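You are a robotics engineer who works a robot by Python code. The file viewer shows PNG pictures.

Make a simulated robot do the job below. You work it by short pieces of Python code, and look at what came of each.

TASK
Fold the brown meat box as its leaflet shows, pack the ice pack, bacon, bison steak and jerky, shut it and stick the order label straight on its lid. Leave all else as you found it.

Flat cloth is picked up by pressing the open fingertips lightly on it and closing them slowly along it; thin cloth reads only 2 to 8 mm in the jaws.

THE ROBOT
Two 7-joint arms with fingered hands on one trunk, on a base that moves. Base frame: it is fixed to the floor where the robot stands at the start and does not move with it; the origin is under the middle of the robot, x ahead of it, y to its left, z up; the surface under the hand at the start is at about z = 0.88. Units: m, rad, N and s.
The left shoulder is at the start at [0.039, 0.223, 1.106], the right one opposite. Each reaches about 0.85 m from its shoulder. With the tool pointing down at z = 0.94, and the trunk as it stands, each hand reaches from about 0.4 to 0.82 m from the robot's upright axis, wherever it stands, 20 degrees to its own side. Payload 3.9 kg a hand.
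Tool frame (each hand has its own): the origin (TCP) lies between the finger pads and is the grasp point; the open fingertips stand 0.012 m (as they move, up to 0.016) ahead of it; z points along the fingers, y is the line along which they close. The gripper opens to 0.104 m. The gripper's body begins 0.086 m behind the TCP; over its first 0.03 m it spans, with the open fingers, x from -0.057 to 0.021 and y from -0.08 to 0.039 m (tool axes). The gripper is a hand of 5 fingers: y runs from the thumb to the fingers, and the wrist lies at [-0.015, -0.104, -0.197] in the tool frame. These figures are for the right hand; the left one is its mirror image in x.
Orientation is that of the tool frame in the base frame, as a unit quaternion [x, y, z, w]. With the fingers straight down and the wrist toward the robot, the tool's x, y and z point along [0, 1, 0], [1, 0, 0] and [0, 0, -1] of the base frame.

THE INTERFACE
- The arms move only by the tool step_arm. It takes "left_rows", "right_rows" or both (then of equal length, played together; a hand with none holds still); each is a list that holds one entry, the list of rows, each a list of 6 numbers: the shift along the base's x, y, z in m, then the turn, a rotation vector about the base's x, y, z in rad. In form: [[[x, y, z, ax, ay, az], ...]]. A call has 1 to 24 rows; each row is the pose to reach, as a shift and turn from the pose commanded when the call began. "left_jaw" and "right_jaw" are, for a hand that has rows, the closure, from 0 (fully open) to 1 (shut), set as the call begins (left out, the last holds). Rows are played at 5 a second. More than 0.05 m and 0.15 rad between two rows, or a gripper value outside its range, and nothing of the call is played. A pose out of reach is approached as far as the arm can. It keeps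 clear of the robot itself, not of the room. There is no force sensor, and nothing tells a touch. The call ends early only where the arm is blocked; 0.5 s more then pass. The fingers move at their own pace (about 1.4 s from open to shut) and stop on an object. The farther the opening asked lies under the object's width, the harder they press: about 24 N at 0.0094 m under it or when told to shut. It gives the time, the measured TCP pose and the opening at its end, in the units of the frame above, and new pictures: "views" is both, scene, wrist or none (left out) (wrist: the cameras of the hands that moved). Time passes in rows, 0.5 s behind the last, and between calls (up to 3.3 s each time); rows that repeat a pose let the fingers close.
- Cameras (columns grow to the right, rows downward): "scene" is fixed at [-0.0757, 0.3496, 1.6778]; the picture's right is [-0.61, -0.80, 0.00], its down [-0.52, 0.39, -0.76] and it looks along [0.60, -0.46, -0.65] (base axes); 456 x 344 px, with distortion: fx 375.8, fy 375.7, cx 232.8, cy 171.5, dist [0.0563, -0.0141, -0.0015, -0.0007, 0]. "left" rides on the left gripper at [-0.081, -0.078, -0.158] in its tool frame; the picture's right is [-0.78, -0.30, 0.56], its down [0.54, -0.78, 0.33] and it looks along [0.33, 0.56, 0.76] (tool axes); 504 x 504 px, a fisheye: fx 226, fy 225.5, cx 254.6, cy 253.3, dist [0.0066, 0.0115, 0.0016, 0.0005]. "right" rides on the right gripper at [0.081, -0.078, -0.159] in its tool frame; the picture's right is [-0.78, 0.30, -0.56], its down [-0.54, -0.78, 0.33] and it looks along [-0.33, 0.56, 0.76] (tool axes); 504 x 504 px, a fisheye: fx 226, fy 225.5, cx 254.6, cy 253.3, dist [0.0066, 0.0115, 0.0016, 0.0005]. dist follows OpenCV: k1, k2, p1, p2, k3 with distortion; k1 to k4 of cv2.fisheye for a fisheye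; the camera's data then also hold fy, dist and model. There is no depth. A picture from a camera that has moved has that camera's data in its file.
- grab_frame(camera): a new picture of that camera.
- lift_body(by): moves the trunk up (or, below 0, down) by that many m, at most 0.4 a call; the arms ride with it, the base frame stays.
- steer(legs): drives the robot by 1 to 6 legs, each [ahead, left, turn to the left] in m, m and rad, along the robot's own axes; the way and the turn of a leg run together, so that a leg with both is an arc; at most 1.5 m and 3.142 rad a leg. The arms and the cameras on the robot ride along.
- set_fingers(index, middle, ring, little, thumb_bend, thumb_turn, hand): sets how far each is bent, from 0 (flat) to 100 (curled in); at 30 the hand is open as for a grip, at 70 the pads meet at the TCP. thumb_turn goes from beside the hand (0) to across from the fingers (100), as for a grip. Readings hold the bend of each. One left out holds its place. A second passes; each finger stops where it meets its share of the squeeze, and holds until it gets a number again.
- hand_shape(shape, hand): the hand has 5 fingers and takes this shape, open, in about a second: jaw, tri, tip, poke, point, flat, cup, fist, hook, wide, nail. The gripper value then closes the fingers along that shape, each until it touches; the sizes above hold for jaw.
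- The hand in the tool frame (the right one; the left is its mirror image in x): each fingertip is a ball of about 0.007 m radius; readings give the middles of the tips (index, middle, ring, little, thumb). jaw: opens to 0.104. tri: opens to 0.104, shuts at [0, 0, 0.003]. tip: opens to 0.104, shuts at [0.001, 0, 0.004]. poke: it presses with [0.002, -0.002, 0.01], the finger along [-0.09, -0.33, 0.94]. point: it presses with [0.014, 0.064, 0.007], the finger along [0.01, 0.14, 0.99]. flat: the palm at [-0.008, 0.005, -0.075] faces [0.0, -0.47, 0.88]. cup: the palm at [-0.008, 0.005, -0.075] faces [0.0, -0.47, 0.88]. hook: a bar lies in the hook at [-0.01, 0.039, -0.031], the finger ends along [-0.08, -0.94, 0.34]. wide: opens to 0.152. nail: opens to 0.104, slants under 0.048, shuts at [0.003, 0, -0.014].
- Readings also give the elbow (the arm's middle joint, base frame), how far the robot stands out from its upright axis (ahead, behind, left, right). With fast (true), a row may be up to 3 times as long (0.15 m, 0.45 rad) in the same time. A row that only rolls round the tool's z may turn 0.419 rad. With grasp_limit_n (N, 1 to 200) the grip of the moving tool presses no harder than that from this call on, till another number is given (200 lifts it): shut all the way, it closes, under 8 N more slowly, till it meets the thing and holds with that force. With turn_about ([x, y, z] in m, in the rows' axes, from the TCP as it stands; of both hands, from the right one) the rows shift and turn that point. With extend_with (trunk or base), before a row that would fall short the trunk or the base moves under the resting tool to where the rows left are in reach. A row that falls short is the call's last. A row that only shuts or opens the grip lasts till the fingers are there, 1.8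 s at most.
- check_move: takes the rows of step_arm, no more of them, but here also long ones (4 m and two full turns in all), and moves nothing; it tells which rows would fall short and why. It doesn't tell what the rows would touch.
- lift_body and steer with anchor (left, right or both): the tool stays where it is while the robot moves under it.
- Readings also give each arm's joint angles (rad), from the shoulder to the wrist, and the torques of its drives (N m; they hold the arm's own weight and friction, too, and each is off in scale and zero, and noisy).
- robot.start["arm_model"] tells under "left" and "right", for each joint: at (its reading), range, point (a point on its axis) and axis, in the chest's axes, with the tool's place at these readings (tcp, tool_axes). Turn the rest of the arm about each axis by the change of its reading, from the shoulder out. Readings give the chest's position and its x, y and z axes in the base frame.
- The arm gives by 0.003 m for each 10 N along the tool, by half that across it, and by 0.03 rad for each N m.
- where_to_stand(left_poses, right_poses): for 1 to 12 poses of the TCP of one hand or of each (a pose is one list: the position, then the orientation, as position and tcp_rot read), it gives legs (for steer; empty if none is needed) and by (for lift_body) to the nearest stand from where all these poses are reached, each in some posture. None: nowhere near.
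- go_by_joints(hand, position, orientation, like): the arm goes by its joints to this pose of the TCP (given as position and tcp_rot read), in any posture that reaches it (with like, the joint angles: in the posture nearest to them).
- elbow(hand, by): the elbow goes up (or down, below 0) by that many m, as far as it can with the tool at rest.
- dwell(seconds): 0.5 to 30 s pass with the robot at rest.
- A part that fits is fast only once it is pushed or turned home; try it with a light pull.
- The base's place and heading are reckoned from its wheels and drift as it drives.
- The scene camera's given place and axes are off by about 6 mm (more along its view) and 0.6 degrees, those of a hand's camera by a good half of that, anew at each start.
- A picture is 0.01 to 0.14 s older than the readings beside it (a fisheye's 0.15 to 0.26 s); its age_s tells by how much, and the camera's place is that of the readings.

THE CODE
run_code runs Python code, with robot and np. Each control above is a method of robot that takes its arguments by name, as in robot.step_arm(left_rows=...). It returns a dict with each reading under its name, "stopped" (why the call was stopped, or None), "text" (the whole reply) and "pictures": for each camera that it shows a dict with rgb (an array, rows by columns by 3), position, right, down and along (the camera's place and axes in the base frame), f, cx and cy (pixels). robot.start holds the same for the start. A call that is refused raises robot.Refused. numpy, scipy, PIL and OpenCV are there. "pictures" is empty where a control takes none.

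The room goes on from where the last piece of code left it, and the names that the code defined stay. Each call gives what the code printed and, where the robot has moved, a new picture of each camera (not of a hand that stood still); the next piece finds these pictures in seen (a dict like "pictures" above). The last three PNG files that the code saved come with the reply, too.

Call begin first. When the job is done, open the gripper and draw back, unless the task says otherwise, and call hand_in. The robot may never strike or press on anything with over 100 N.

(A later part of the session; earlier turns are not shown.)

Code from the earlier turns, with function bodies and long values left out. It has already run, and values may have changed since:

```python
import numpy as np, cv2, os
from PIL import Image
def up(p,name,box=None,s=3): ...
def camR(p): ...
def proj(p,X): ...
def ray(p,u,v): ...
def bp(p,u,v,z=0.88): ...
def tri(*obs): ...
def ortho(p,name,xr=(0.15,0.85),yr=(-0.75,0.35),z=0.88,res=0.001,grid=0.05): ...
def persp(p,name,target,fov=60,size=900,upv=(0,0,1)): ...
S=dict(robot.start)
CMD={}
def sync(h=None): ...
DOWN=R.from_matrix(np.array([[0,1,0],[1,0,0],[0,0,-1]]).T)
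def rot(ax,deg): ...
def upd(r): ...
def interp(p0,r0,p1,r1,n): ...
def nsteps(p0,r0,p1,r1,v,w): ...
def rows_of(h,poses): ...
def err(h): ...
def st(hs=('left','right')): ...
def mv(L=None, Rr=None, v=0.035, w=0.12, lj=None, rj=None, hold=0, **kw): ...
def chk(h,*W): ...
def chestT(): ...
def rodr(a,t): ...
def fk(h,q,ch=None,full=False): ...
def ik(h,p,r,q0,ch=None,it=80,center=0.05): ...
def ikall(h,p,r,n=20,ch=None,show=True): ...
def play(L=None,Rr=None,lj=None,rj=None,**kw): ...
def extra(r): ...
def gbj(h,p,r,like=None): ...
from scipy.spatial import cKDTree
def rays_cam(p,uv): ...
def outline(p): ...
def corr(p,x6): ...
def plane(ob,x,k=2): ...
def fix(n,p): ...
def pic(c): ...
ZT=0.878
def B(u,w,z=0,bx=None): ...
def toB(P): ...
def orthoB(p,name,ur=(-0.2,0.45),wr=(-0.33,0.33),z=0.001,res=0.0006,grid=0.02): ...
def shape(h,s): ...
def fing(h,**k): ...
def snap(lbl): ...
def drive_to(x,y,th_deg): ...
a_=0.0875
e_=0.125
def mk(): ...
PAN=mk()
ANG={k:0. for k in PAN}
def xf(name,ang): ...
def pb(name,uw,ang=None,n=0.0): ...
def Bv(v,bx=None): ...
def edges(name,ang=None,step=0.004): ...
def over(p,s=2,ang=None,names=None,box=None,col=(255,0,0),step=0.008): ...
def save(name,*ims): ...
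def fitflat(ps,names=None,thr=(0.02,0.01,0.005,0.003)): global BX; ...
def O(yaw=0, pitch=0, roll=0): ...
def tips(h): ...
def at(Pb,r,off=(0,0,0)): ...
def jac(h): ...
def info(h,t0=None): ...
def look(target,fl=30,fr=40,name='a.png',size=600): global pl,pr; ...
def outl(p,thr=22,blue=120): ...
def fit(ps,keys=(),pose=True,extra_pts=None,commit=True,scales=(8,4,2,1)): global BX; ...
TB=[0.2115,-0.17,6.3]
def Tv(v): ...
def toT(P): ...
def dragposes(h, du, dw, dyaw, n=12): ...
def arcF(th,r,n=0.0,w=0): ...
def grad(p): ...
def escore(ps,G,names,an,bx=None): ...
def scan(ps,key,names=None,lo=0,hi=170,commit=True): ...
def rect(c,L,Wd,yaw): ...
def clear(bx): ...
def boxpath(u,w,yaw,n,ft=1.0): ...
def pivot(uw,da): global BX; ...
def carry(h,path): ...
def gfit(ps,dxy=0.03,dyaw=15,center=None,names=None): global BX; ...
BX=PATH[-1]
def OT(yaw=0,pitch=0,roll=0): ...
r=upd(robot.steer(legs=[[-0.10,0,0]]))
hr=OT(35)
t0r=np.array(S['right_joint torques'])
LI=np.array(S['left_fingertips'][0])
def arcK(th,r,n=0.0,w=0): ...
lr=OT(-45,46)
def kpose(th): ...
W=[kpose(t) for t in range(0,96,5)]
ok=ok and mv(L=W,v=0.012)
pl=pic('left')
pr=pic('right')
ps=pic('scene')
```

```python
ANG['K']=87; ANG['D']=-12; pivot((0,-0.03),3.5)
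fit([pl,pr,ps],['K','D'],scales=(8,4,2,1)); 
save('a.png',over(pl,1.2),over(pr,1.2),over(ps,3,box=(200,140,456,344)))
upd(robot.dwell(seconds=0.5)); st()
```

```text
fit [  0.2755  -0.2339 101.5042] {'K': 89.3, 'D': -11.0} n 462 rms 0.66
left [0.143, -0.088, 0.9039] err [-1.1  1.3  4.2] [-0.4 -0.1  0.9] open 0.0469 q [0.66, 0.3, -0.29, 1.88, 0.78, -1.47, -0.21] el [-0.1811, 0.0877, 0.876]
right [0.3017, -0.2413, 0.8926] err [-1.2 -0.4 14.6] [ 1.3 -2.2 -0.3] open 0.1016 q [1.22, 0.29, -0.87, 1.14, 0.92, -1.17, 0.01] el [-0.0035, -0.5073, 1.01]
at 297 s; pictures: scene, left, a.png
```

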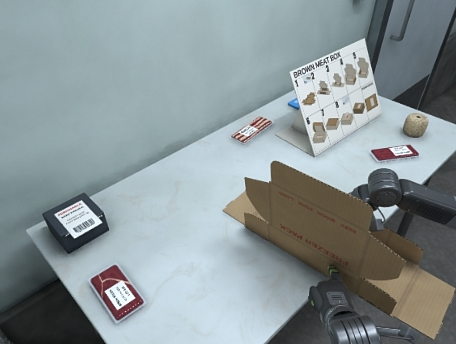

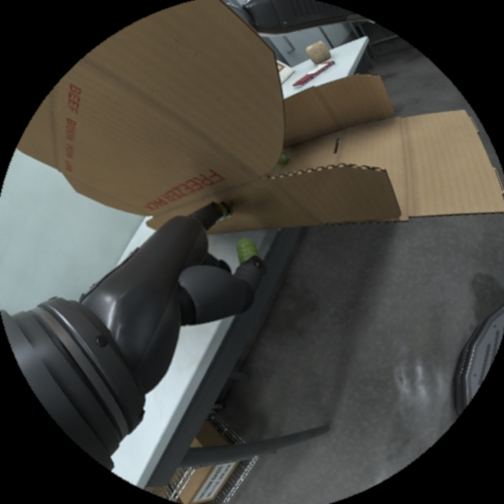

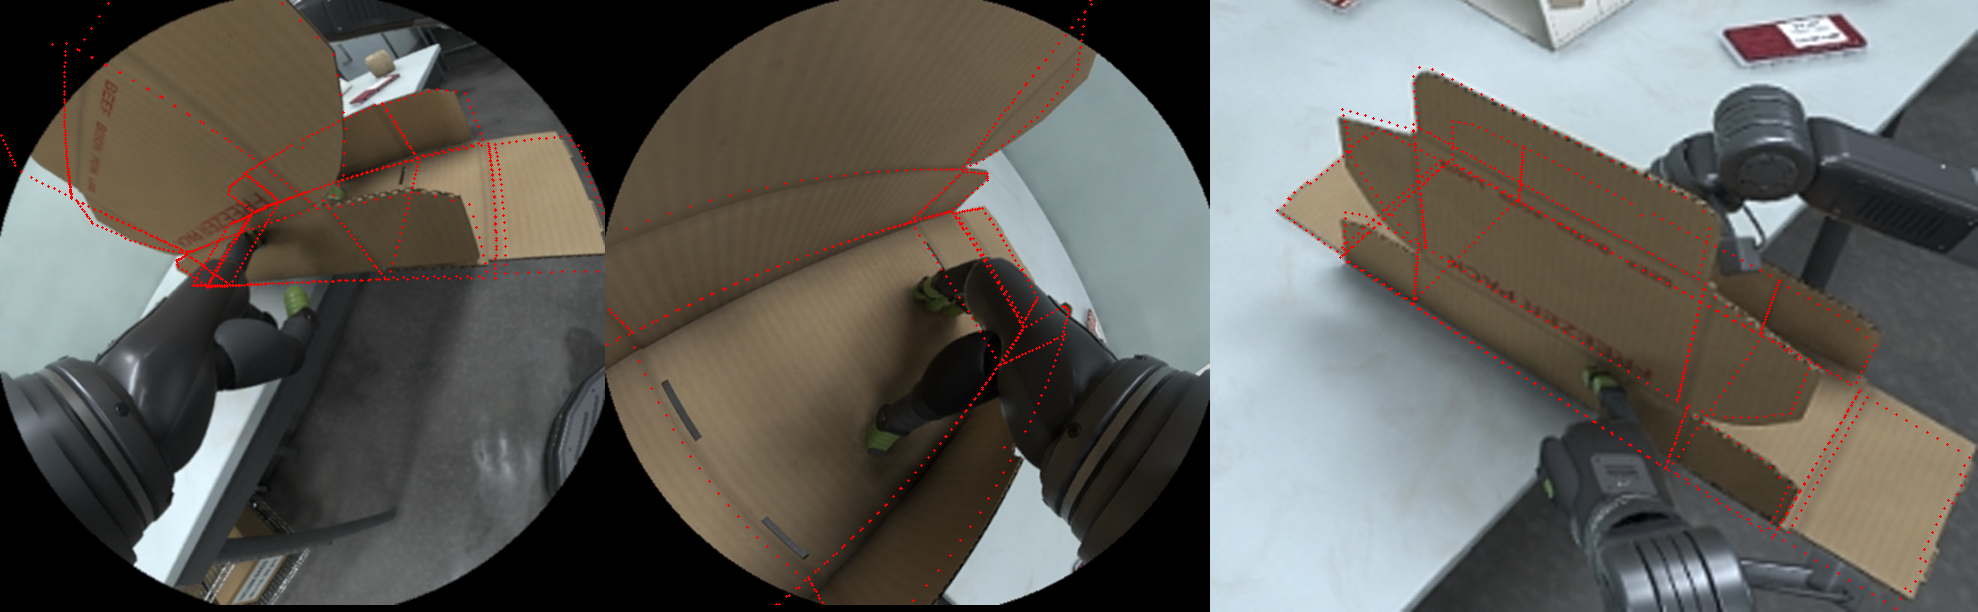

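```python
print(S['left_fingertips'][0],S['left_bend'])
W=[kpose(t) for t in range(85,24,-10)]
mv(L=W,v=0.015)
mv(L=at([0.25,0.27,0.03],OT(-45,35),LI),v=0.03)
mv(Rr=(CMD['right'][0]+[0,0,0.04],None),v=0.02)
robot.dwell(seconds=1)
pl=pic('left'); pr=pic('right'); ps=pic('scene'); ANG['K']=45; ANG['D']=-12
fit([pl,pr,ps],['K','D'],scales=(12,8,4,2,1)); print(toT([BX[0],BX[1],ZT]))
save('a.png',over(pl,1.2),over(pr,1.2),over(ps,3,box=(200,140,456,344)))
```

```text
[-0.0116, 0.0919, -0.0193] [4.0, 100.0, 99.0, 98.0, 99.0, 87.0]
fit [  0.2837  -0.2377 102.7223] {'K': 44.2, 'D': 1.2} n 670 rms 0.59
[ 0.06431453 -0.07518615  0.        ]
at 304 s; pictures: scene, right, left, a.png
```

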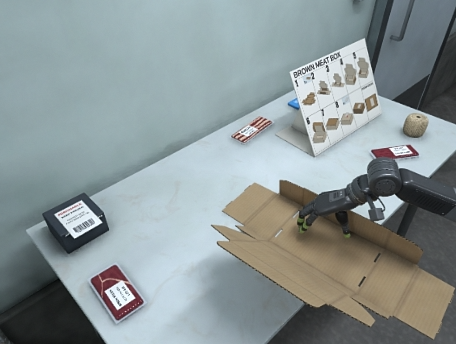

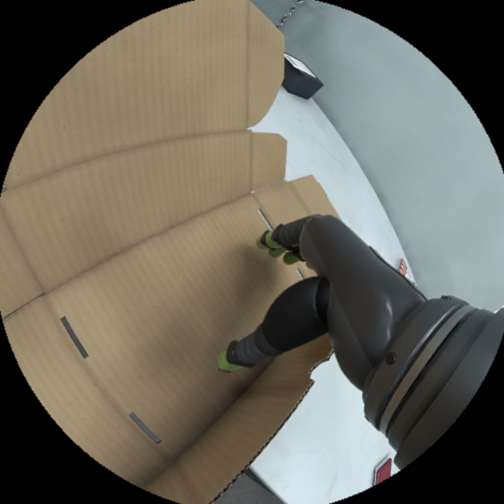

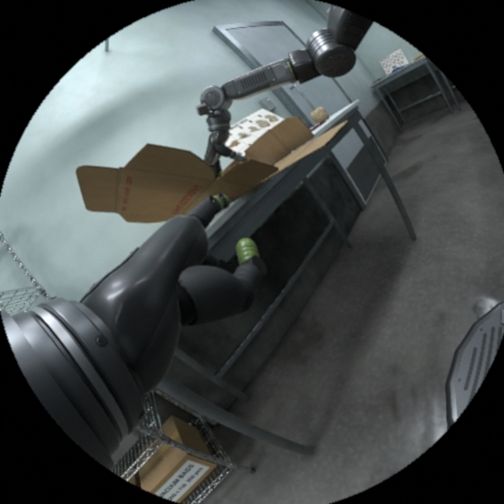

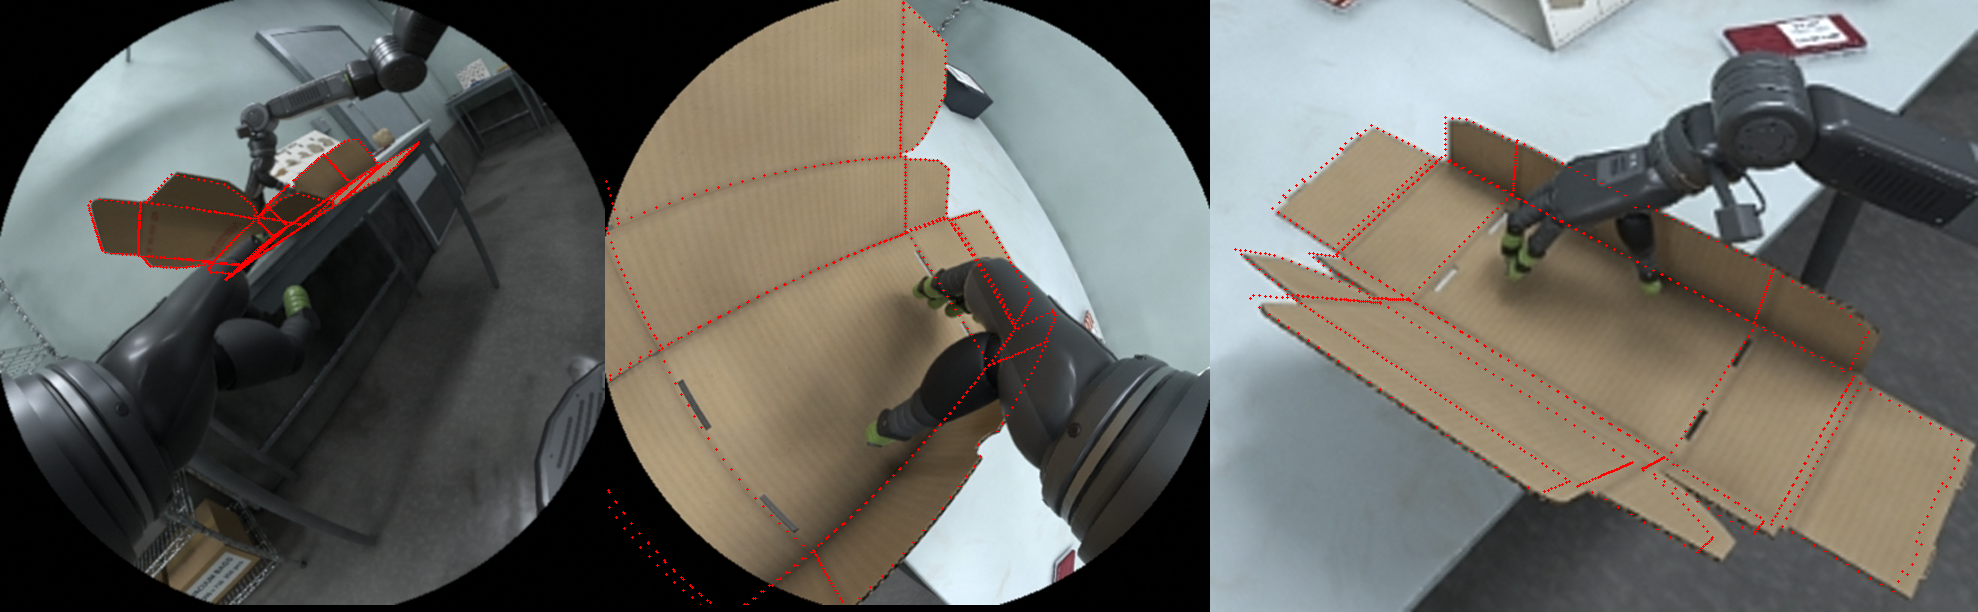

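```python
fit([pl,pr],['K','D'],scales=(3,2,1))
hr=OT(38)
mv(Rr=at([-0.032,-0.012,0.04],hr),rj=0.5,v=0.02,hold=3)
shape('left','jaw'); mv(L=(None,None),lj=1,hold=6)
TIP=np.array([0,0,0.006])
def kp2(th):
    w=np.interp(th,[45,60,95],[0.065,0.055,-0.005]); ph=np.interp(th,[45,90,140],[60,50,28]); yw=np.interp(th,[45,100],[-45,-55])
    return at(arcK(th,0.062,0.011,w),OT(yw,ph),TIP)
W0=[at([0.27,0.24,0.035],OT(-45,60),TIP),at([0.23,0.12,0.035],OT(-45,60),TIP)]
W=[kp2(t) for t in range(45,141,5)]
print(robot.check_move(left_rows=rows_of('left',W0+W))['text'])
mv(Rr=at([-0.032,-0.012,-0.010],hr),v=0.012); info('right',t0r)
ok=mv(L=W0,v=0.03); st()
pl=pic('left'); pr=pic('right'); save('a.png',over(pl,1.2),over(pr,1.2))
```

```text
fit [  0.2853  -0.2374 102.8602] {'K': 43.7, 'D': 1.8} n 469 rms 0.55
every row is in reach
left fingertips at the last pose, as now bent (base frame): [[0.278, -0.197, 0.932], [0.288, -0.184, 0.932], [0.3, -0.174, 0.935], [0.33, -0.184, 0.963], [0.278, -0.189, 0.933]]
r tcp [-30.2 -10.8  15.1] err [-1.6  1.5 25.1] tips [[-9.0, -36.0, 11.6], [-22.1, -45.2, 10.8], [-49.6, 18.5, 12.6]] dT [-17.7  -0.  -11.9  -7.6  -0.4  -2.6  -0.3]
left [0.1133, -0.038, 0.9181] err [ 0.2 -1.4  2.1] [ 0.  -0.1 -0.1] open 0.0 q [0.15, 0.31, 0.07, 1.91, 1.64, -0.78, -1.09] el [-0.3295, 0.0826, 0.8217]
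right [0.3034, -0.2643, 0.8944] err [-0.7  1.6 26.4] [-0.1 -0.5  0.4] open 0.0531 q [1.24, 0.3, -0.84, 1.07, 1.0, -1.22, -0.14] el [-0.0012, -0.5123, 1.0188]
at 317 s; pictures: scene, right, left, a.png
```

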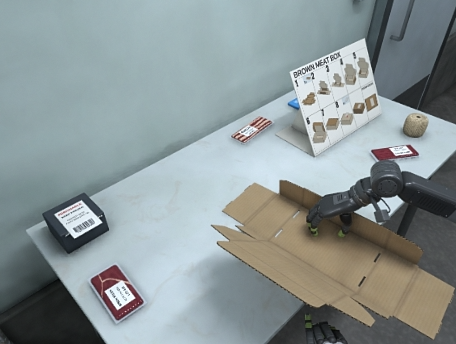

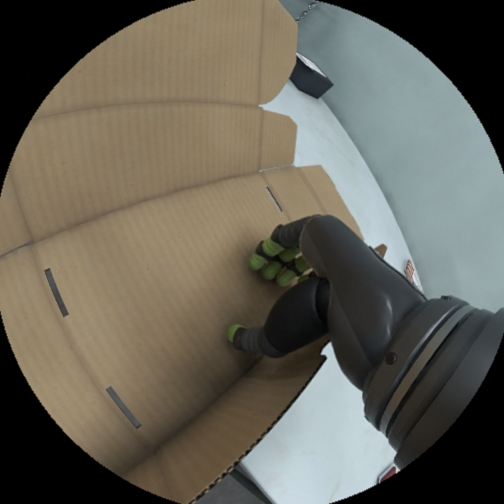

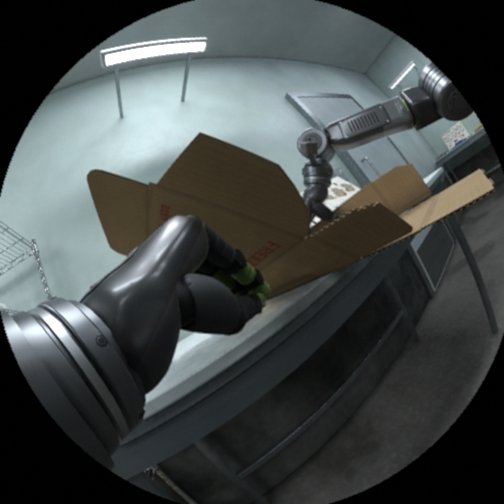

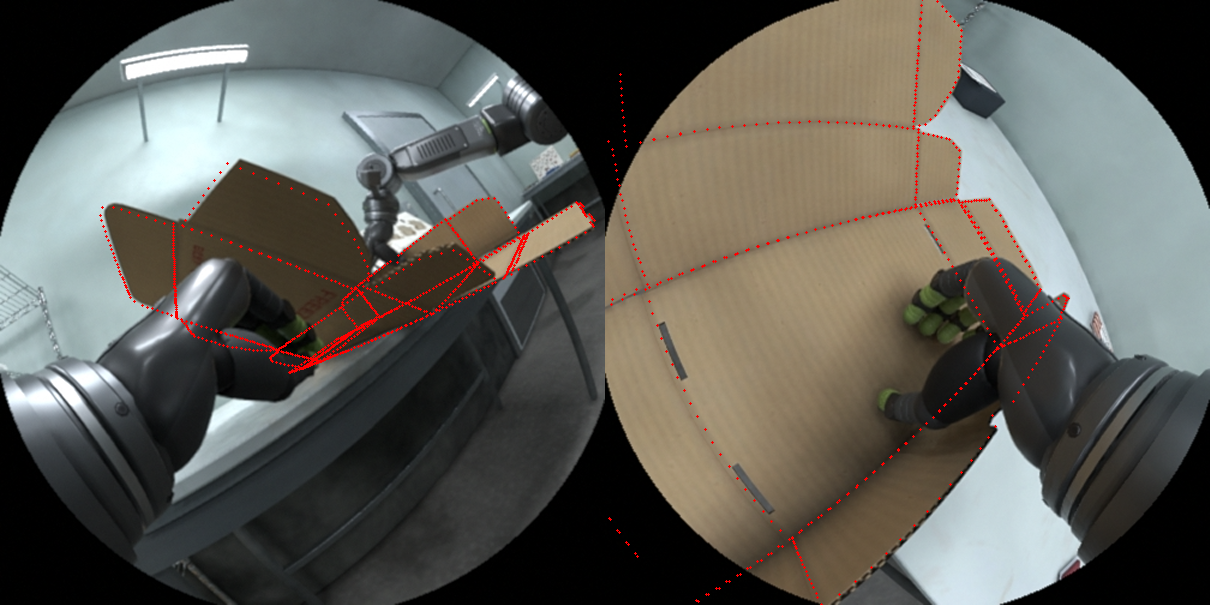

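```python
ok=mv(L=W,v=0.02); info('left'); info('right',t0r)
pl1=pic('left'); pr1=pic('right'); ps1=pic('scene')
mv(L=[kp2(t) for t in range(130,69,-10)]+[at([0.22,0.12,0.06],OT(-45,55),TIP)],v=0.025)
robot.dwell(seconds=1)
pl=pic('left'); pr=pic('right'); ps=pic('scene'); ANG['K']=88; ANG['D']=-5
fit([pl,pr],['K','D'],scales=(12,8,4,2,1))
Image.fromarray(np.vstack([np.hstack([over(p,1.1,{'K':135,'D':-25}) for p in (pl1,pr1)]),np.hstack([over(p,1.1) for p in (pl,pr)])])).save('a.png'); up(ps1,'b.png',box=(200,100,456,344),s=2)
```

```text
l tcp [53.8 -4.3 62.2] err [-0.3  4.3  7.6] tips [[47.4, -1.8, 59.6], [57.2, -15.5, 59.7], [55.4, -5.7, 60.2]]
r tcp [-31.6 -10.3  16.3] err [-1.7  0.  26.3] tips [[-8.0, -36.1, 12.2], [-23.5, -44.7, 11.9], [-48.2, 18.1, 12.6]] dT [-17.6  -0.6 -11.4  -6.9  -0.4  -2.   -0.1]
fit [  0.287   -0.2365 103.4529] {'K': 87.8, 'D': 0.9} n 448 rms 0.5
at 327 s; pictures: scene, left, a.png, b.png
```

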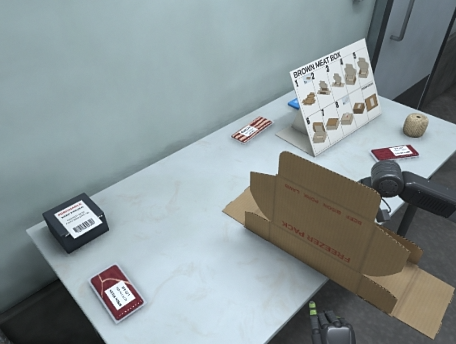

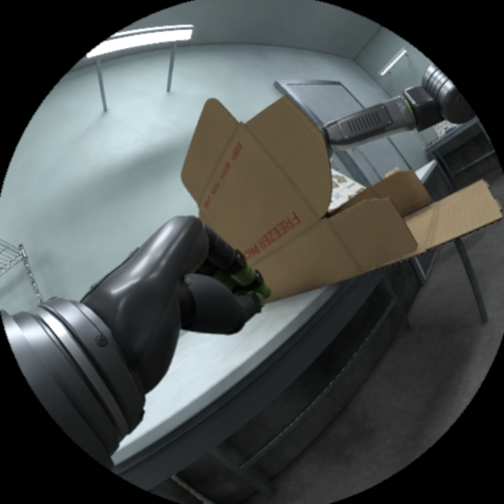

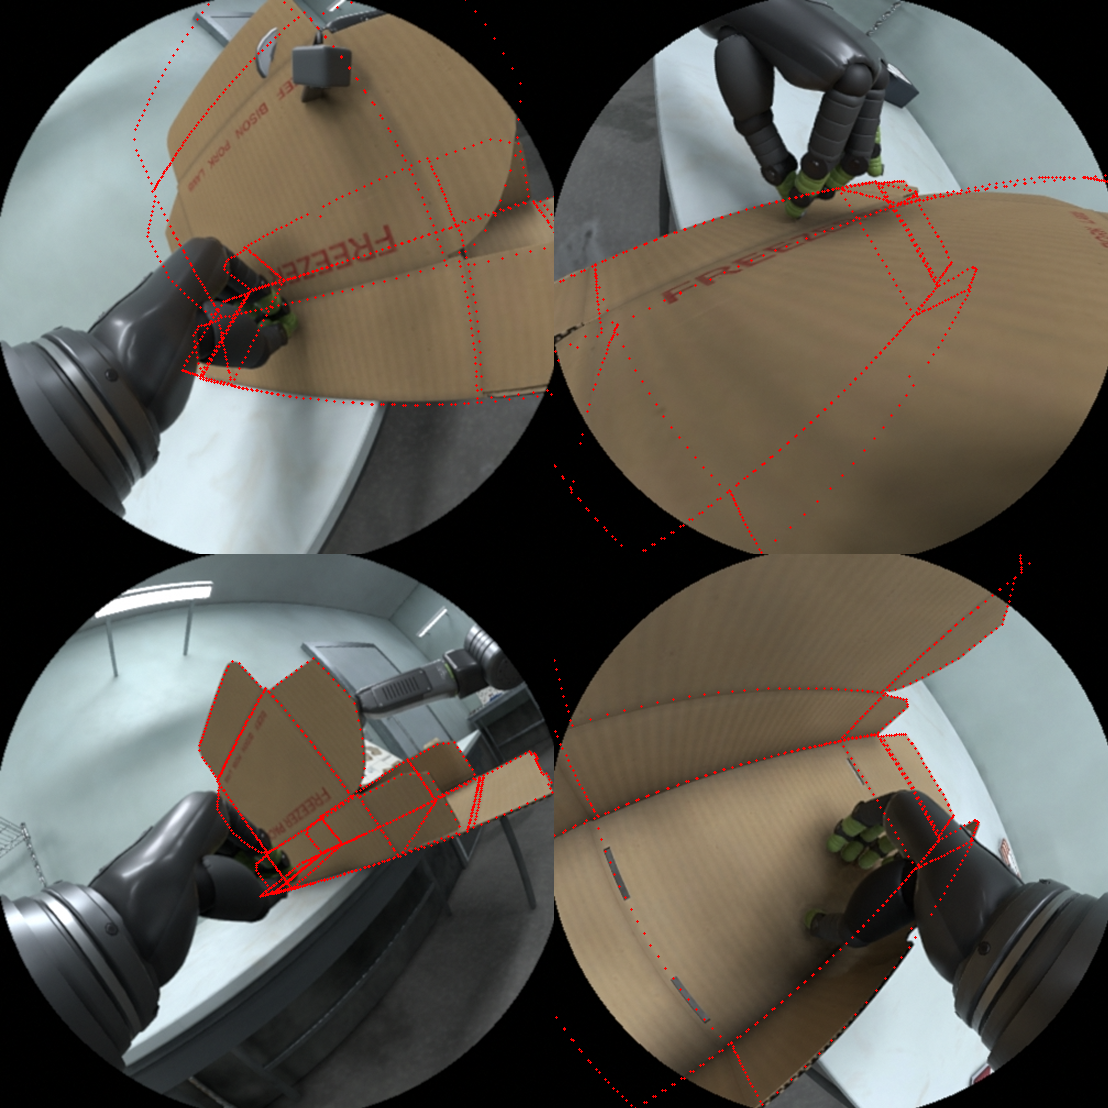

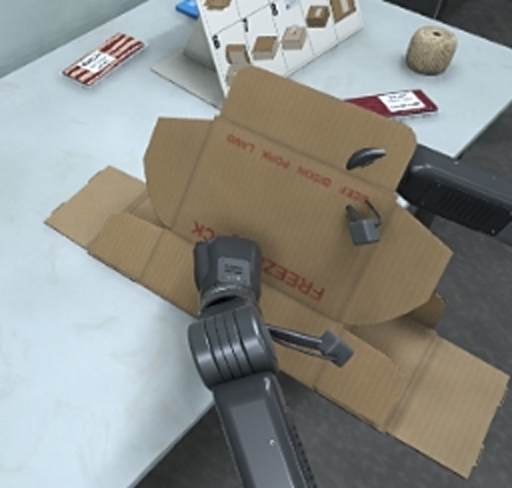

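```python
mv(Rr=at([-0.032,-0.012,0.004],hr),v=0.01)
mv(L=at([0.17,0.24,0.07],OT(-20,35),TIP))
shape('left','point'); fing('left',index=12); upd(robot.dwell(seconds=0.5)); print(S['left_fingertips'])
LI=np.array(S['left_fingertips'][0])
def earP(name,th,r,z,n):
    su=1 if name[0]=='K' else -1; sw=1 if name[1]=='l' else -1; t=np.radians(th)
    d=np.array([-su*np.sin(t),sw*np.cos(t)]); nn=np.array([su*np.cos(t),sw*np.sin(t)])
    q=np.array([su*a_,sw*e_])+r*d+n*nn; return np.array([q[0],q[1],z])
def kl(th): return at(earP('Kl',th,0.064,0.045,0.009),OT(np.interp(th,[0,60,135],[-15,0,20]),10),LI)
W0=[at([0.115,0.225,0.05],OT(-15,10),LI),at([0.110,0.189,0.045],OT(-15,10),LI)]
W=[kl(t) for t in range(0,141,10)]
print(robot.check_move(left_rows=rows_of('left',W0+W))['text'])
ok=mv(L=W0) and mv(L=W,v=0.015); info('left')
pl1=pic('left'); pr1=pic('right')
mv(L=[kl(t) for t in range(130,79,-10)]+[at([0.03,0.20,0.06],OT(5,10),LI)],v=0.02); robot.dwell(seconds=0.5)
pl=pic('left'); pr=pic('right'); ANG['Kl']=90; scan([pl,pr],'Kl',lo=50,hi=130)
Image.fromarray(np.vstack([np.hstack([over(p,1.1,{'Kl':135},['Kl','floor']) for p in (pl1,pr1)]),np.hstack([over(p,1.1) for p in (pl,pr)])])).save('a.png')
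```

```text
STOPPED: None ['left hand out of reach, approached as far as the arm can: row 4 (row 4: joint 4 at its end (1 is at the shoulder); short by 0.01 m and 0.035 rad)']
[[-0.0084, 0.0837, -0.0112], [0.0091, -0.0069, -0.0581], [0.0258, -0.0098, -0.0623], [0.037, -0.0095, -0.0666], [-0.0181, 0.0304, -0.0275]]
left hand would fall short: row 1, 2, 3 (row 1: joint 4 at its end (1 is at the shoulder); short by 0.107 m and 0.559 rad; another posture of the arm reaches the last pose; with extend_with the robot looks for a place from which the rows are in reach)
left fingertips at the last pose, as now bent (base frame): [[0.195, -0.218, 0.922], [0.1, -0.245, 0.952], [0.09, -0.232, 0.955], [0.084, -0.221, 0.96], [0.15, -0.25, 0.928]]
STOPPED: None ['left hand out of reach, approached as far as the arm can: row 1 (row 1: joint 4 at its end (1 is at the shoulder); short by 0.022 m and 0.105 rad)']
l tcp [182.7 207.5  74.3] err [0. 0. 0.] tips [[144.9, 164.6, 137.0], [214.6, 237.7, 114.1], [165.1, 212.8, 115.2]]
Kl [(np.float64(51.0), np.float64(21.8)), (np.float64(79.0), np.float64(18.9)), (np.float64(89.0), np.float64(18.7))]
at 342 s; pictures: scene, right, left, a.png
```

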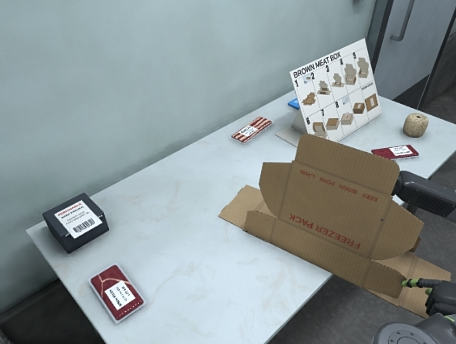

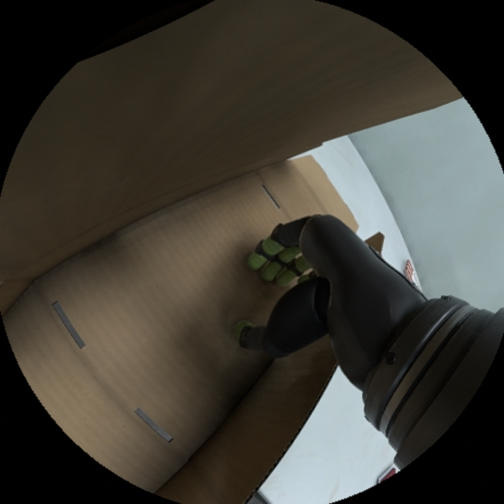

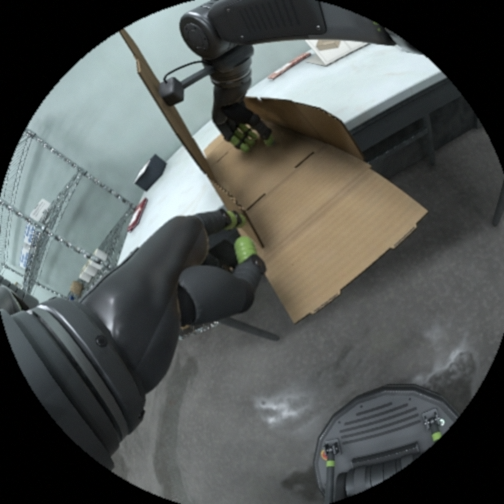

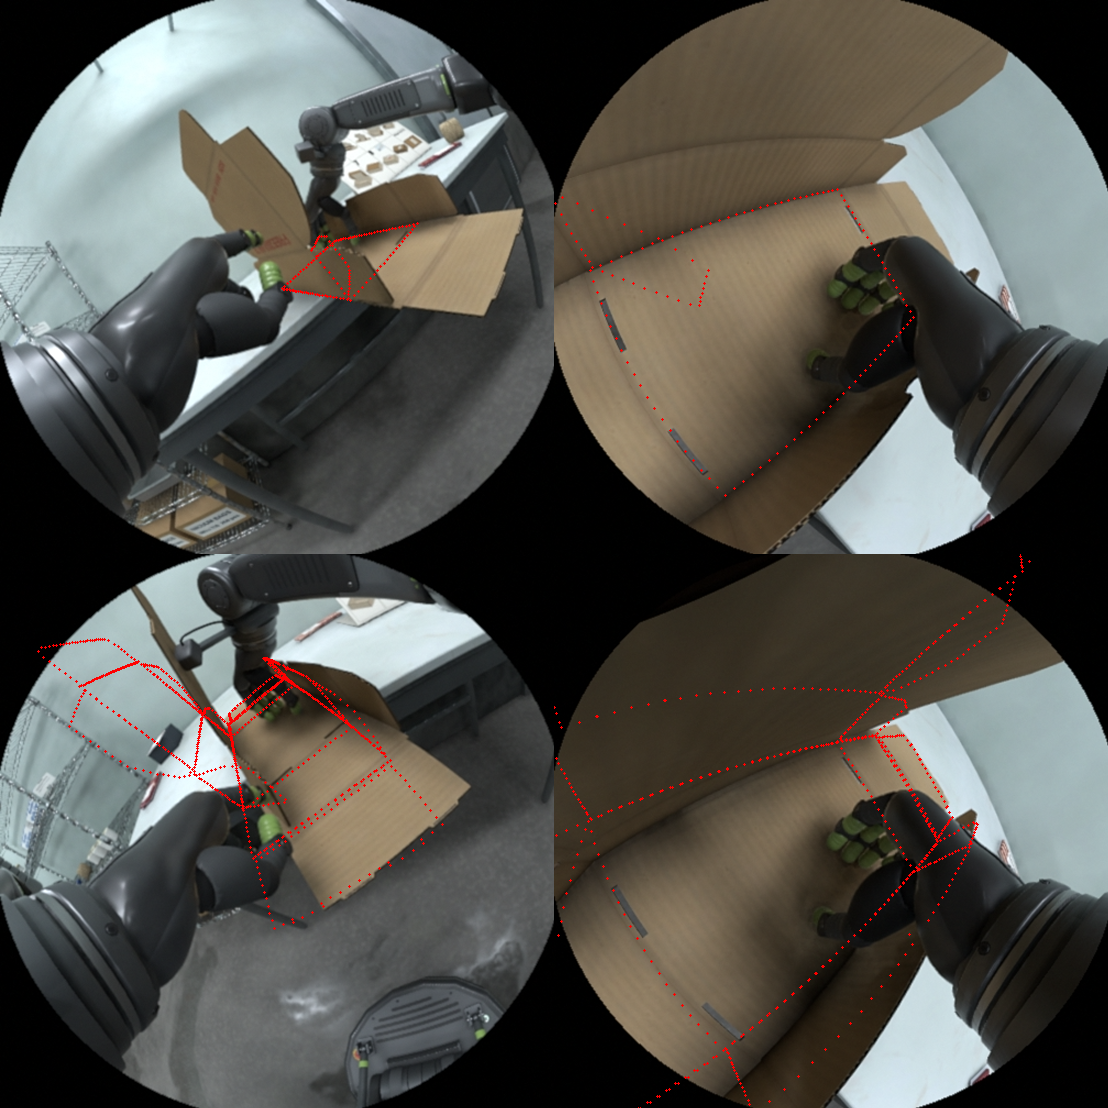

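```python
class Halt(Exception): pass
_play=play
def play(*a,**k):
    if not _play(*a,**k): raise Halt('move stopped')
    return True
def check(h,W):
    ok=True
    t=robot.check_move(**{h+'_rows':rows_of(h,[W[i] for i in np.unique(np.linspace(0,len(W)-1,min(24,len(W))).round().astype(int))])})['text'].split('\n')[0]
    if 'every row' not in t: print(t); raise Halt('not in reach')
info('left'); st()
p,r=CMD['left']; d=Bv([0.09,0.02,0.0])-Bv([0,0,0])
check('left',[(p+d,r)])
mv(L=(p+d,r),v=0.02); robot.dwell(seconds=1)
pl=pic('left'); pr=pic('right'); ANG['Kl']=0; gfit([pl,pr],0.01,6); fit([pl,pr],['K','D','Kl','Dl'],scales=(8,4,2,1)); save('a.png',over(pl,1.3),over(pr,1.3))
```

```text
l tcp [ 43.2 282.2  34.3] err [-2.5  1.2 -0.1] tips [[27.3, 206.9, 54.7], [52.8, 298.8, 90.3], [23.8, 257.5, 67.3]]
left [0.0025, -0.2602, 0.9123] err [-2.5  1.2 -0.1] [ 0.  -0.   0.3] open 0.0361 q [1.59, 0.05, -1.68, 2.14, 0.76, -1.95, 2.06] el [-0.0324, 0.012, 1.1079]
right [0.3074, -0.2652, 0.8941] err [ 1.3 -0.3 12.1] [ 0.  -0.5  0.4] open 0.0496 q [1.24, 0.3, -0.84, 1.08, 1.0, -1.22, -0.14] el [-0.002, -0.5159, 1.018]
fit [  0.2995  -0.2509 107.3893] {} n 351 rms 0.75
fit [  0.2921  -0.2471 107.7774] {'K': 90.0, 'D': 2.8, 'Kl': -1.4, 'Dl': 12.0} n 451 rms 0.57
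at 344 s; pictures: scene, left, a.png
```

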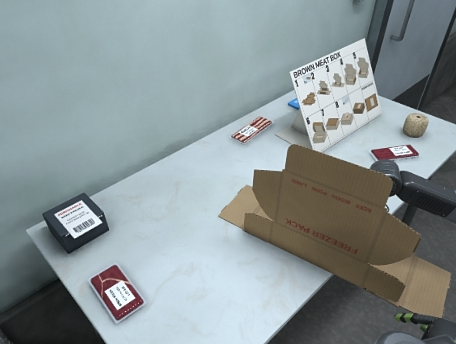

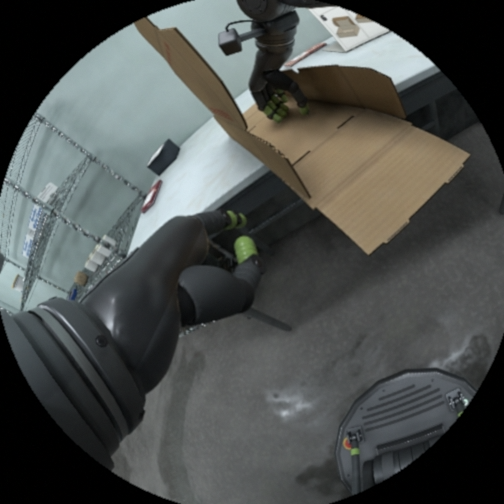

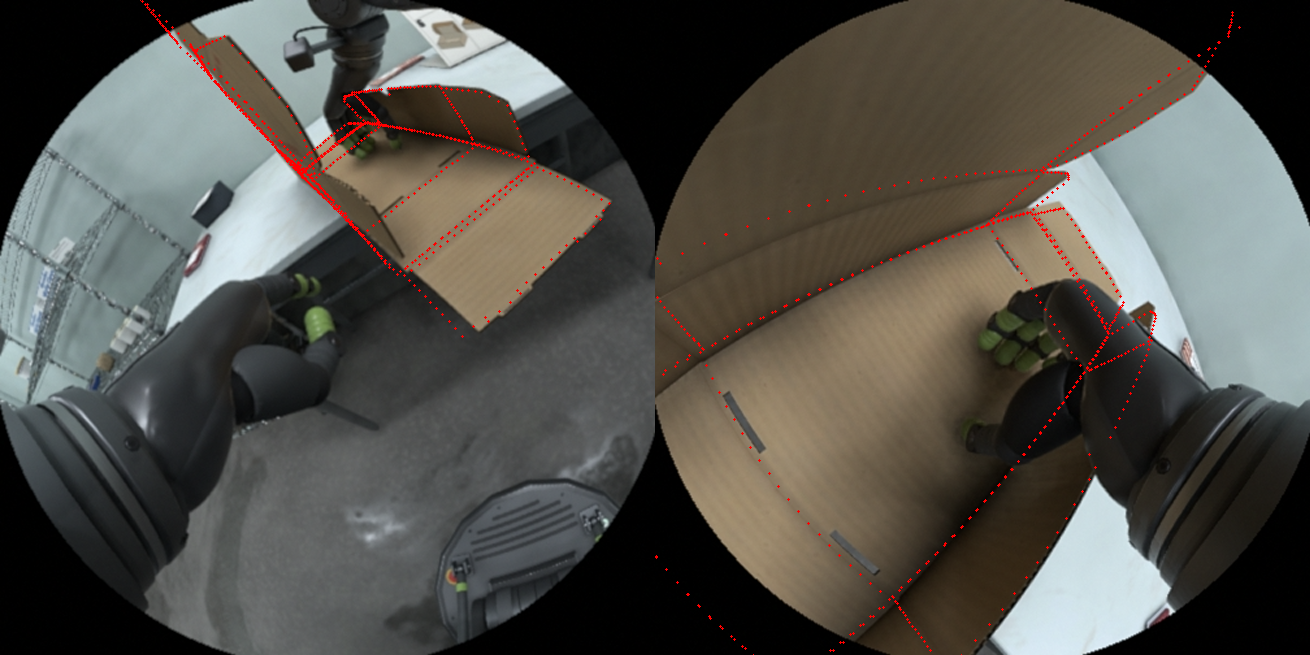

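```python
SLOTS=[[(u0,s*0.1185),(u1,s*0.1185),(u1,s*0.1245),(u0,s*0.1245)] for s in (1,-1) for u0,u1 in ((-0.0635,-0.028),(0.028,0.0635))]
def polypts(Q,step):
    Q=np.array(Q); out=[]
    for a,b in zip(Q,np.roll(Q,-1,0)):
        n=max(1,int(np.linalg.norm(b-a)/step)); out+=[a+(b-a)*t for t in np.arange(n)/n]
    return np.array(out)
EP={k:polypts(PAN[k][3],0.002) for k in PAN}; SP=[polypts(q,0.002) for q in SLOTS]
def modelpts(bx,an): return [Bv(pb(k,EP[k],an)+[0,0,0.002],bx) for k in PAN]+[Bv(pb('floor',q,an)+[0,0,0.002],bx) for q in SP]
def projw(p,X):
    if p['model']!='fisheye': return proj(p,X)
    c=(X-p['position'])@camR(p).T; r=np.hypot(c[:,0],c[:,1])+1e-12; th=np.arctan2(r,c[:,2]); t=np.minimum(th,1.3); d=p['dist']
    td=t*(1+d[0]*t**2+d[1]*t**4+d[2]*t**6+d[3]*t**8)+(th-t)
    return np.c_[p['f']*td*c[:,0]/r+p['cx'],p['fy']*td*c[:,1]/r+p['cy']]
def outl2(p):
    s=3; im=cv2.resize(p['rgb'].astype(np.float32),None,fx=s,fy=s,interpolation=cv2.INTER_CUBIC)
    g=cv2.GaussianBlur(im,(0,0),1.5); b=(g[...,0]-g[...,2])/(g.mean(2)+15); m=((b>0.17)&(g[...,0]>g[...,1])&(g[...,1]>0.62*g[...,0])).astype(np.uint8)
    cs,hi=cv2.findContours(m,cv2.RETR_CCOMP,cv2.CHAIN_APPROX_NONE); P=[];N=[]
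    def samp(a,q): q=np.clip(np.round(q).astype(int),0,np.array(a.shape[1::-1])-1); return a[q[:,1],q[:,0]]
    for c,h in zip(cs,hi[0]):
        if cv2.contourArea(c)<(6000 if h[3]<0 else 150): continue
        c=c[:,0].astype(float); t=np.roll(c,-6,0)-np.roll(c,6,0); t/=np.linalg.norm(t,axis=1)[:,None]+1e-9; n=np.c_[-t[:,1],t[:,0]]
        if samp(m,c+4*n).mean()>0.5: n=-n
        o=samp(g,c+8*n); ok=(o.mean(1)>45)&(o[:,1]<o[:,2]+15)
        if p['model']=='fisheye': ok&=np.hypot(*((c/s-[252,252]).T))<250
        P.append(((c[ok]+0.5)/s-0.5)[::4]); N.append(n[ok][::4])
    return (np.vstack(P),np.vstack(N)) if P else (np.zeros((0,2)),np.zeros((0,2)))
def fit(ps,keys=(),pose=True,commit=True,scales=(8,4,2,1)):
    global BX
    obs=[outl2(p) for p in ps]
    def unpack(x): return (list(map(float,x[:3])) if pose else BX),dict(zip(keys,map(float,x[3 if pose else 0:])))
    x=np.array((list(BX) if pose else [])+[ANG[k] for k in keys],float); xs=np.array(([0.001,0.001,0.3] if pose else [])+[1.]*len(keys))
    for sc in scales:
        for rep in range(2):
            Ml=modelpts(*unpack(x)); M=np.vstack(Ml); J=[np.vstack(modelpts(*unpack(x+xs*e)))-M for e in np.eye(len(x))]; A=[];b=[]
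            for p,(o,on) in zip(ps,obs):
                if not len(o): continue
                U=[projw(p,m) for m in Ml]; mask=np.zeros(np.array(p['rgb'].shape[:2])*2,np.uint8)
                cv2.fillPoly(mask,[np.int32(np.clip(U[0]*2,-3000,3000))],1)
                for u in U[len(PAN):]: cv2.fillPoly(mask,[np.int32(np.clip(u*2,-3000,3000))],0)
                for u in U[1:len(PAN)]: cv2.fillPoly(mask,[np.int32(np.clip(u*2,-3000,3000))],1)
                uv=np.vstack(U); t=np.vstack([np.roll(u,-1,0)-np.roll(u,1,0) for u in U]); t/=np.linalg.norm(t,axis=1)[:,None]+1e-9; n=np.c_[-t[:,1],t[:,0]]
                def sm(q): q=np.clip(np.round(q*2).astype(int),0,np.array(mask.shape[::-1])-1); return mask[q[:,1],q[:,0]].astype(int)
                sg=sm(uv-1.2*n)-sm(uv+1.2*n); idx=np.where(sg!=0)[0]; n=n*sg[:,None]
                if not len(idx): continue
                wn=3*sc+4; d,k=cKDTree(np.c_[uv[idx],wn*n[idx]]).query(np.c_[o,wn*on]); k=idx[k]; d=np.linalg.norm(o-uv[k],axis=1)
                g=(d<4*sc+2)&((n[k]*on).sum(1)>0.85); k=k[g]; r=((o[g]-uv[k])*n[k]).sum(1); w=1/np.sqrt(1+(r/sc)**2)
                Jp=np.array([((projw(p,M[k]+j[k])-uv[k])*n[k]).sum(1) for j in J]).T
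                A.append(Jp*w[:,None]); b.append(r*w)
            A=np.vstack(A); b=np.concatenate(b); x=x+xs*np.linalg.solve(A.T@A+0.5*np.eye(len(x)),A.T@b)
    bx,an=unpack(x); print('fit',np.round(bx,4),{k:round(v,1) for k,v in an.items()},'n',len(b),'rms',b.std().round(2))
    if commit: BX=list(bx); ANG.update(an)
ANG.update(K=96,D=2,Kl=0,Dl=5,F=98)
fit([pl,pr],['K','D','F','Sl','Dl']); save('a.png',over(pl,1.3),over(pr,1.3))
W0=[at([0.115,0.225,0.05],OT(-15,10),LI),at([0.110,0.189,0.045],OT(-15,10),LI)]
W=[kl(t) for t in range(0,141,10)]
upd(robot.dwell(seconds=0.5))
print(robot.check_move(left_rows=rows_of('left',W0+W))['text'])
```

```text
fit [  0.2921  -0.2476 109.7289] {'K': 93.8, 'D': -0.1, 'F': 98.3, 'Sl': -2.6, 'Dl': 1.0} n 861 rms 0.5
every row is in reach
left fingertips at the last pose, as now bent (base frame): [[0.198, -0.243, 0.917], [0.105, -0.265, 0.952], [0.094, -0.252, 0.955], [0.088, -0.241, 0.96], [0.156, -0.271, 0.929]]
at 345 s; pictures: scene, a.png
```

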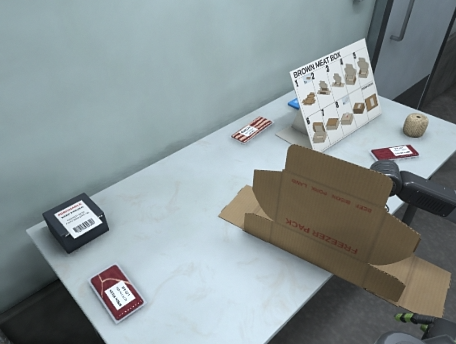

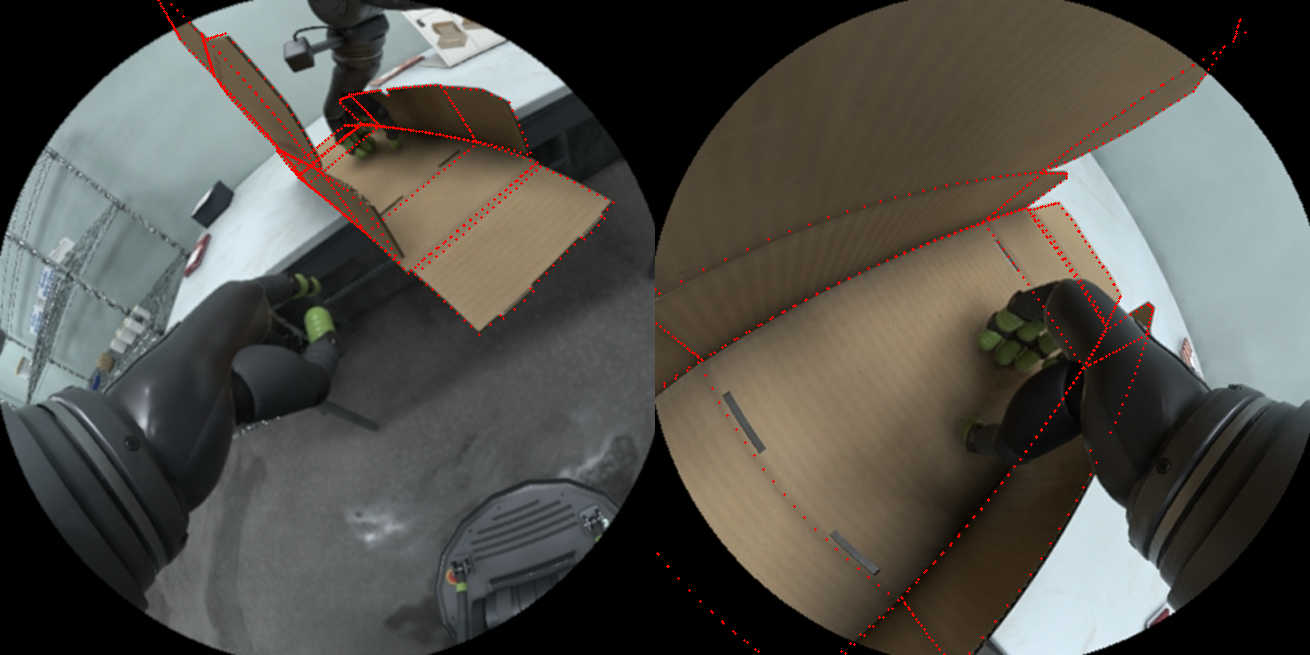

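```python
mv(Rr=(CMD['right'][0]+[0,0,0.03],None),v=0.02)
hr=O(-90+22)
mv(Rr=at([-0.008,-0.035,0.035],hr),rj=0.0,v=0.02,hold=3)
mv(Rr=at([-0.008,-0.035,-0.002],hr),v=0.012); info('right',t0r)
def kl(th): return at(earP('Kl',th,0.064,0.045,0.009),O(-90+np.interp(th,[0,60,135],[-20,-5,12]),10),LI)
W0=[at([0.125,0.215,0.05],O(-110,10),LI),at([0.110,0.189,0.045],O(-110,10),LI)]
W=[kl(t) for t in range(0,141,10)]; W2=[kl(t) for t in range(130,79,-10)]+[at([0.03,0.20,0.06],O(-90,10),LI)]
check('left',W0+W+W2)
mv(L=W0); mv(L=W,v=0.015); info('left')
pl1=pic('left'); pr1=pic('right')
mv(L=W2,v=0.02); robot.dwell(seconds=0.5)
pl=pic('left'); pr=pic('right'); ANG['Kl']=90; fit([pl,pr],['K','F'],scales=(3,2,1)); scan([pl,pr],'Kl',lo=50,hi=130)
Image.fromarray(np.vstack([np.hstack([over(p,1.1,{'Kl':135},['Kl','floor']) for p in (pl1,pr1)]),np.hstack([over(p,1.1) for p in (pl,pr)])])).save('a.png')
```

```text
r tcp [ -6.6 -35.3  14.6] err [-0.1  1.4 16.6] tips [[20.5, -86.8, 13.7], [5.0, -93.7, 13.6], [-29.2, 22.1, 11.6]] dT [-9.8 -0.4 -6.9 -4.9 -0.4 -1.9 -0.1]
l tcp [ 32.6 162.7  19.8] err [-1.   1.4  0.4] tips [[35.3, 87.8, 39.9], [38.1, 181.7, 75.6], [19.9, 134.4, 53.1]]
fit [  0.2919  -0.2481 109.7772] {'K': 89.8, 'F': 98.2} n 961 rms 0.53
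Kl [(np.float64(92.0), np.float64(62.8)), (np.float64(77.0), np.float64(31.1)), (np.float64(65.0), np.float64(26.0))]
at 357 s; pictures: scene, right, left, a.png
```

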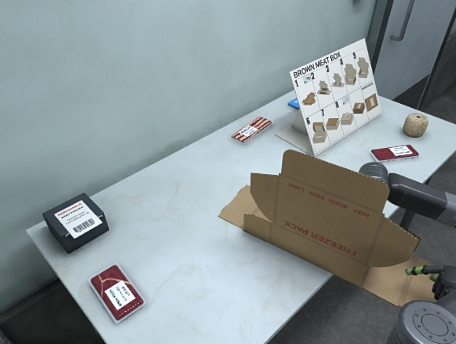

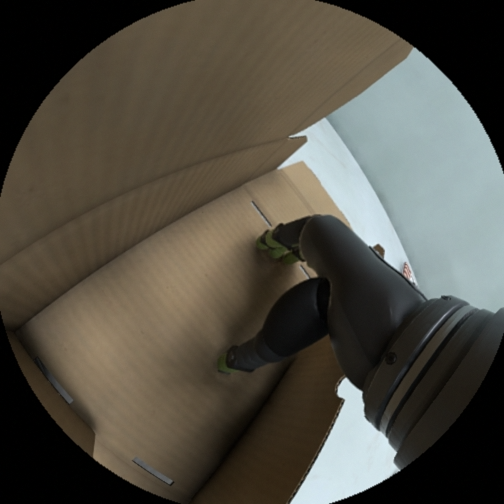

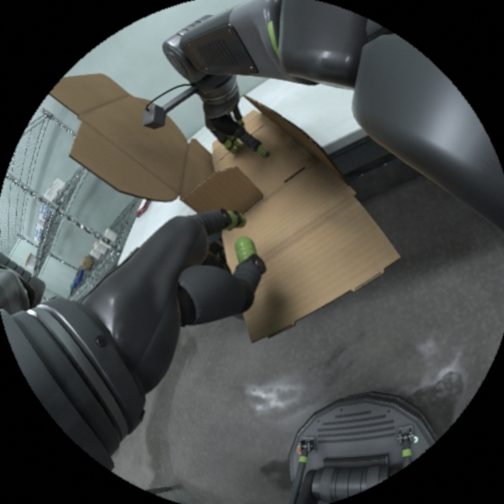

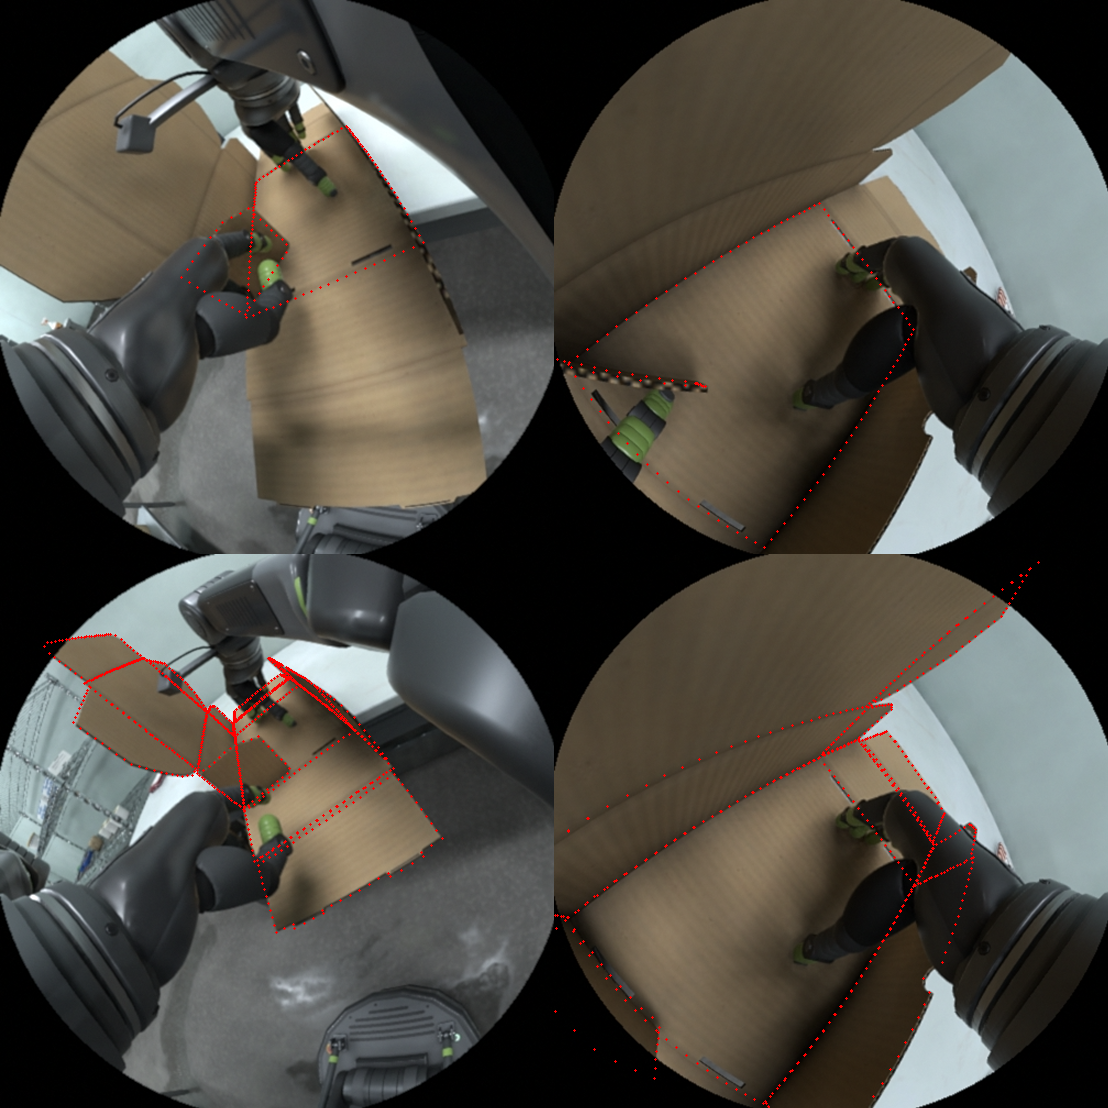

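```python
def fl(th): return at(earP('Fl',th,0.064,0.045,0.009)+[0.005*np.cos(np.radians(min(th,90))),0,0],O(-90+np.interp(th,[0,60,135],[-2,-12,-20]),10),LI)
W0=[at([0.0,0.235,0.05],O(-100,10),LI),at([-0.112,0.235,0.05],O(-92,10),LI),at([-0.108,0.189,0.045],O(-92,10),LI)]
W=[fl(t) for t in range(0,141,10)]; W2=[fl(t) for t in range(130,79,-10)]+[at([-0.02,0.20,0.06],O(-100,10),LI)]
check('left',W0+W+W2)
mv(L=W0); mv(L=W,v=0.015); info('left')
pl1=pic('left'); pr1=pic('right')
mv(L=W2,v=0.02); robot.dwell(seconds=0.5)
pl=pic('left'); pr=pic('right'); ANG['Fl']=90; ANG['F']=92; fit([pl,pr],['K','F'],scales=(3,2,1)); scan([pl,pr],'Fl',lo=50,hi=130)
Image.fromarray(np.vstack([np.hstack([over(p,1.1,{'Fl':135},['Fl','floor']) for p in (pl1,pr1)]),np.hstack([over(p,1.1) for p in (pl,pr)])])).save('a.png')
```

```text
left hand would fall short: row 2, 3, 4, 5, 6 (row 2: the arm would meet the other arm; short by 0.077 m and 0.087 rad; another posture of the arm reaches the last pose; with extend_with the robot looks for a place from which the rows are in reach)
Traceback (most recent call last):
  File "code57", line 5, in <module>
    check('left',W0+W+W2)
    ~~~~~^^^^^^^^^^^^^^^^
  File "code54", line 10, in check
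    if 'every row' not in t: print(t); raise Halt('not in reach')
                                       ^^^^^^^^^^^^^^^^^^^^^^^^^^
Halt: not in reach
at 359 s; pictures: scene
```

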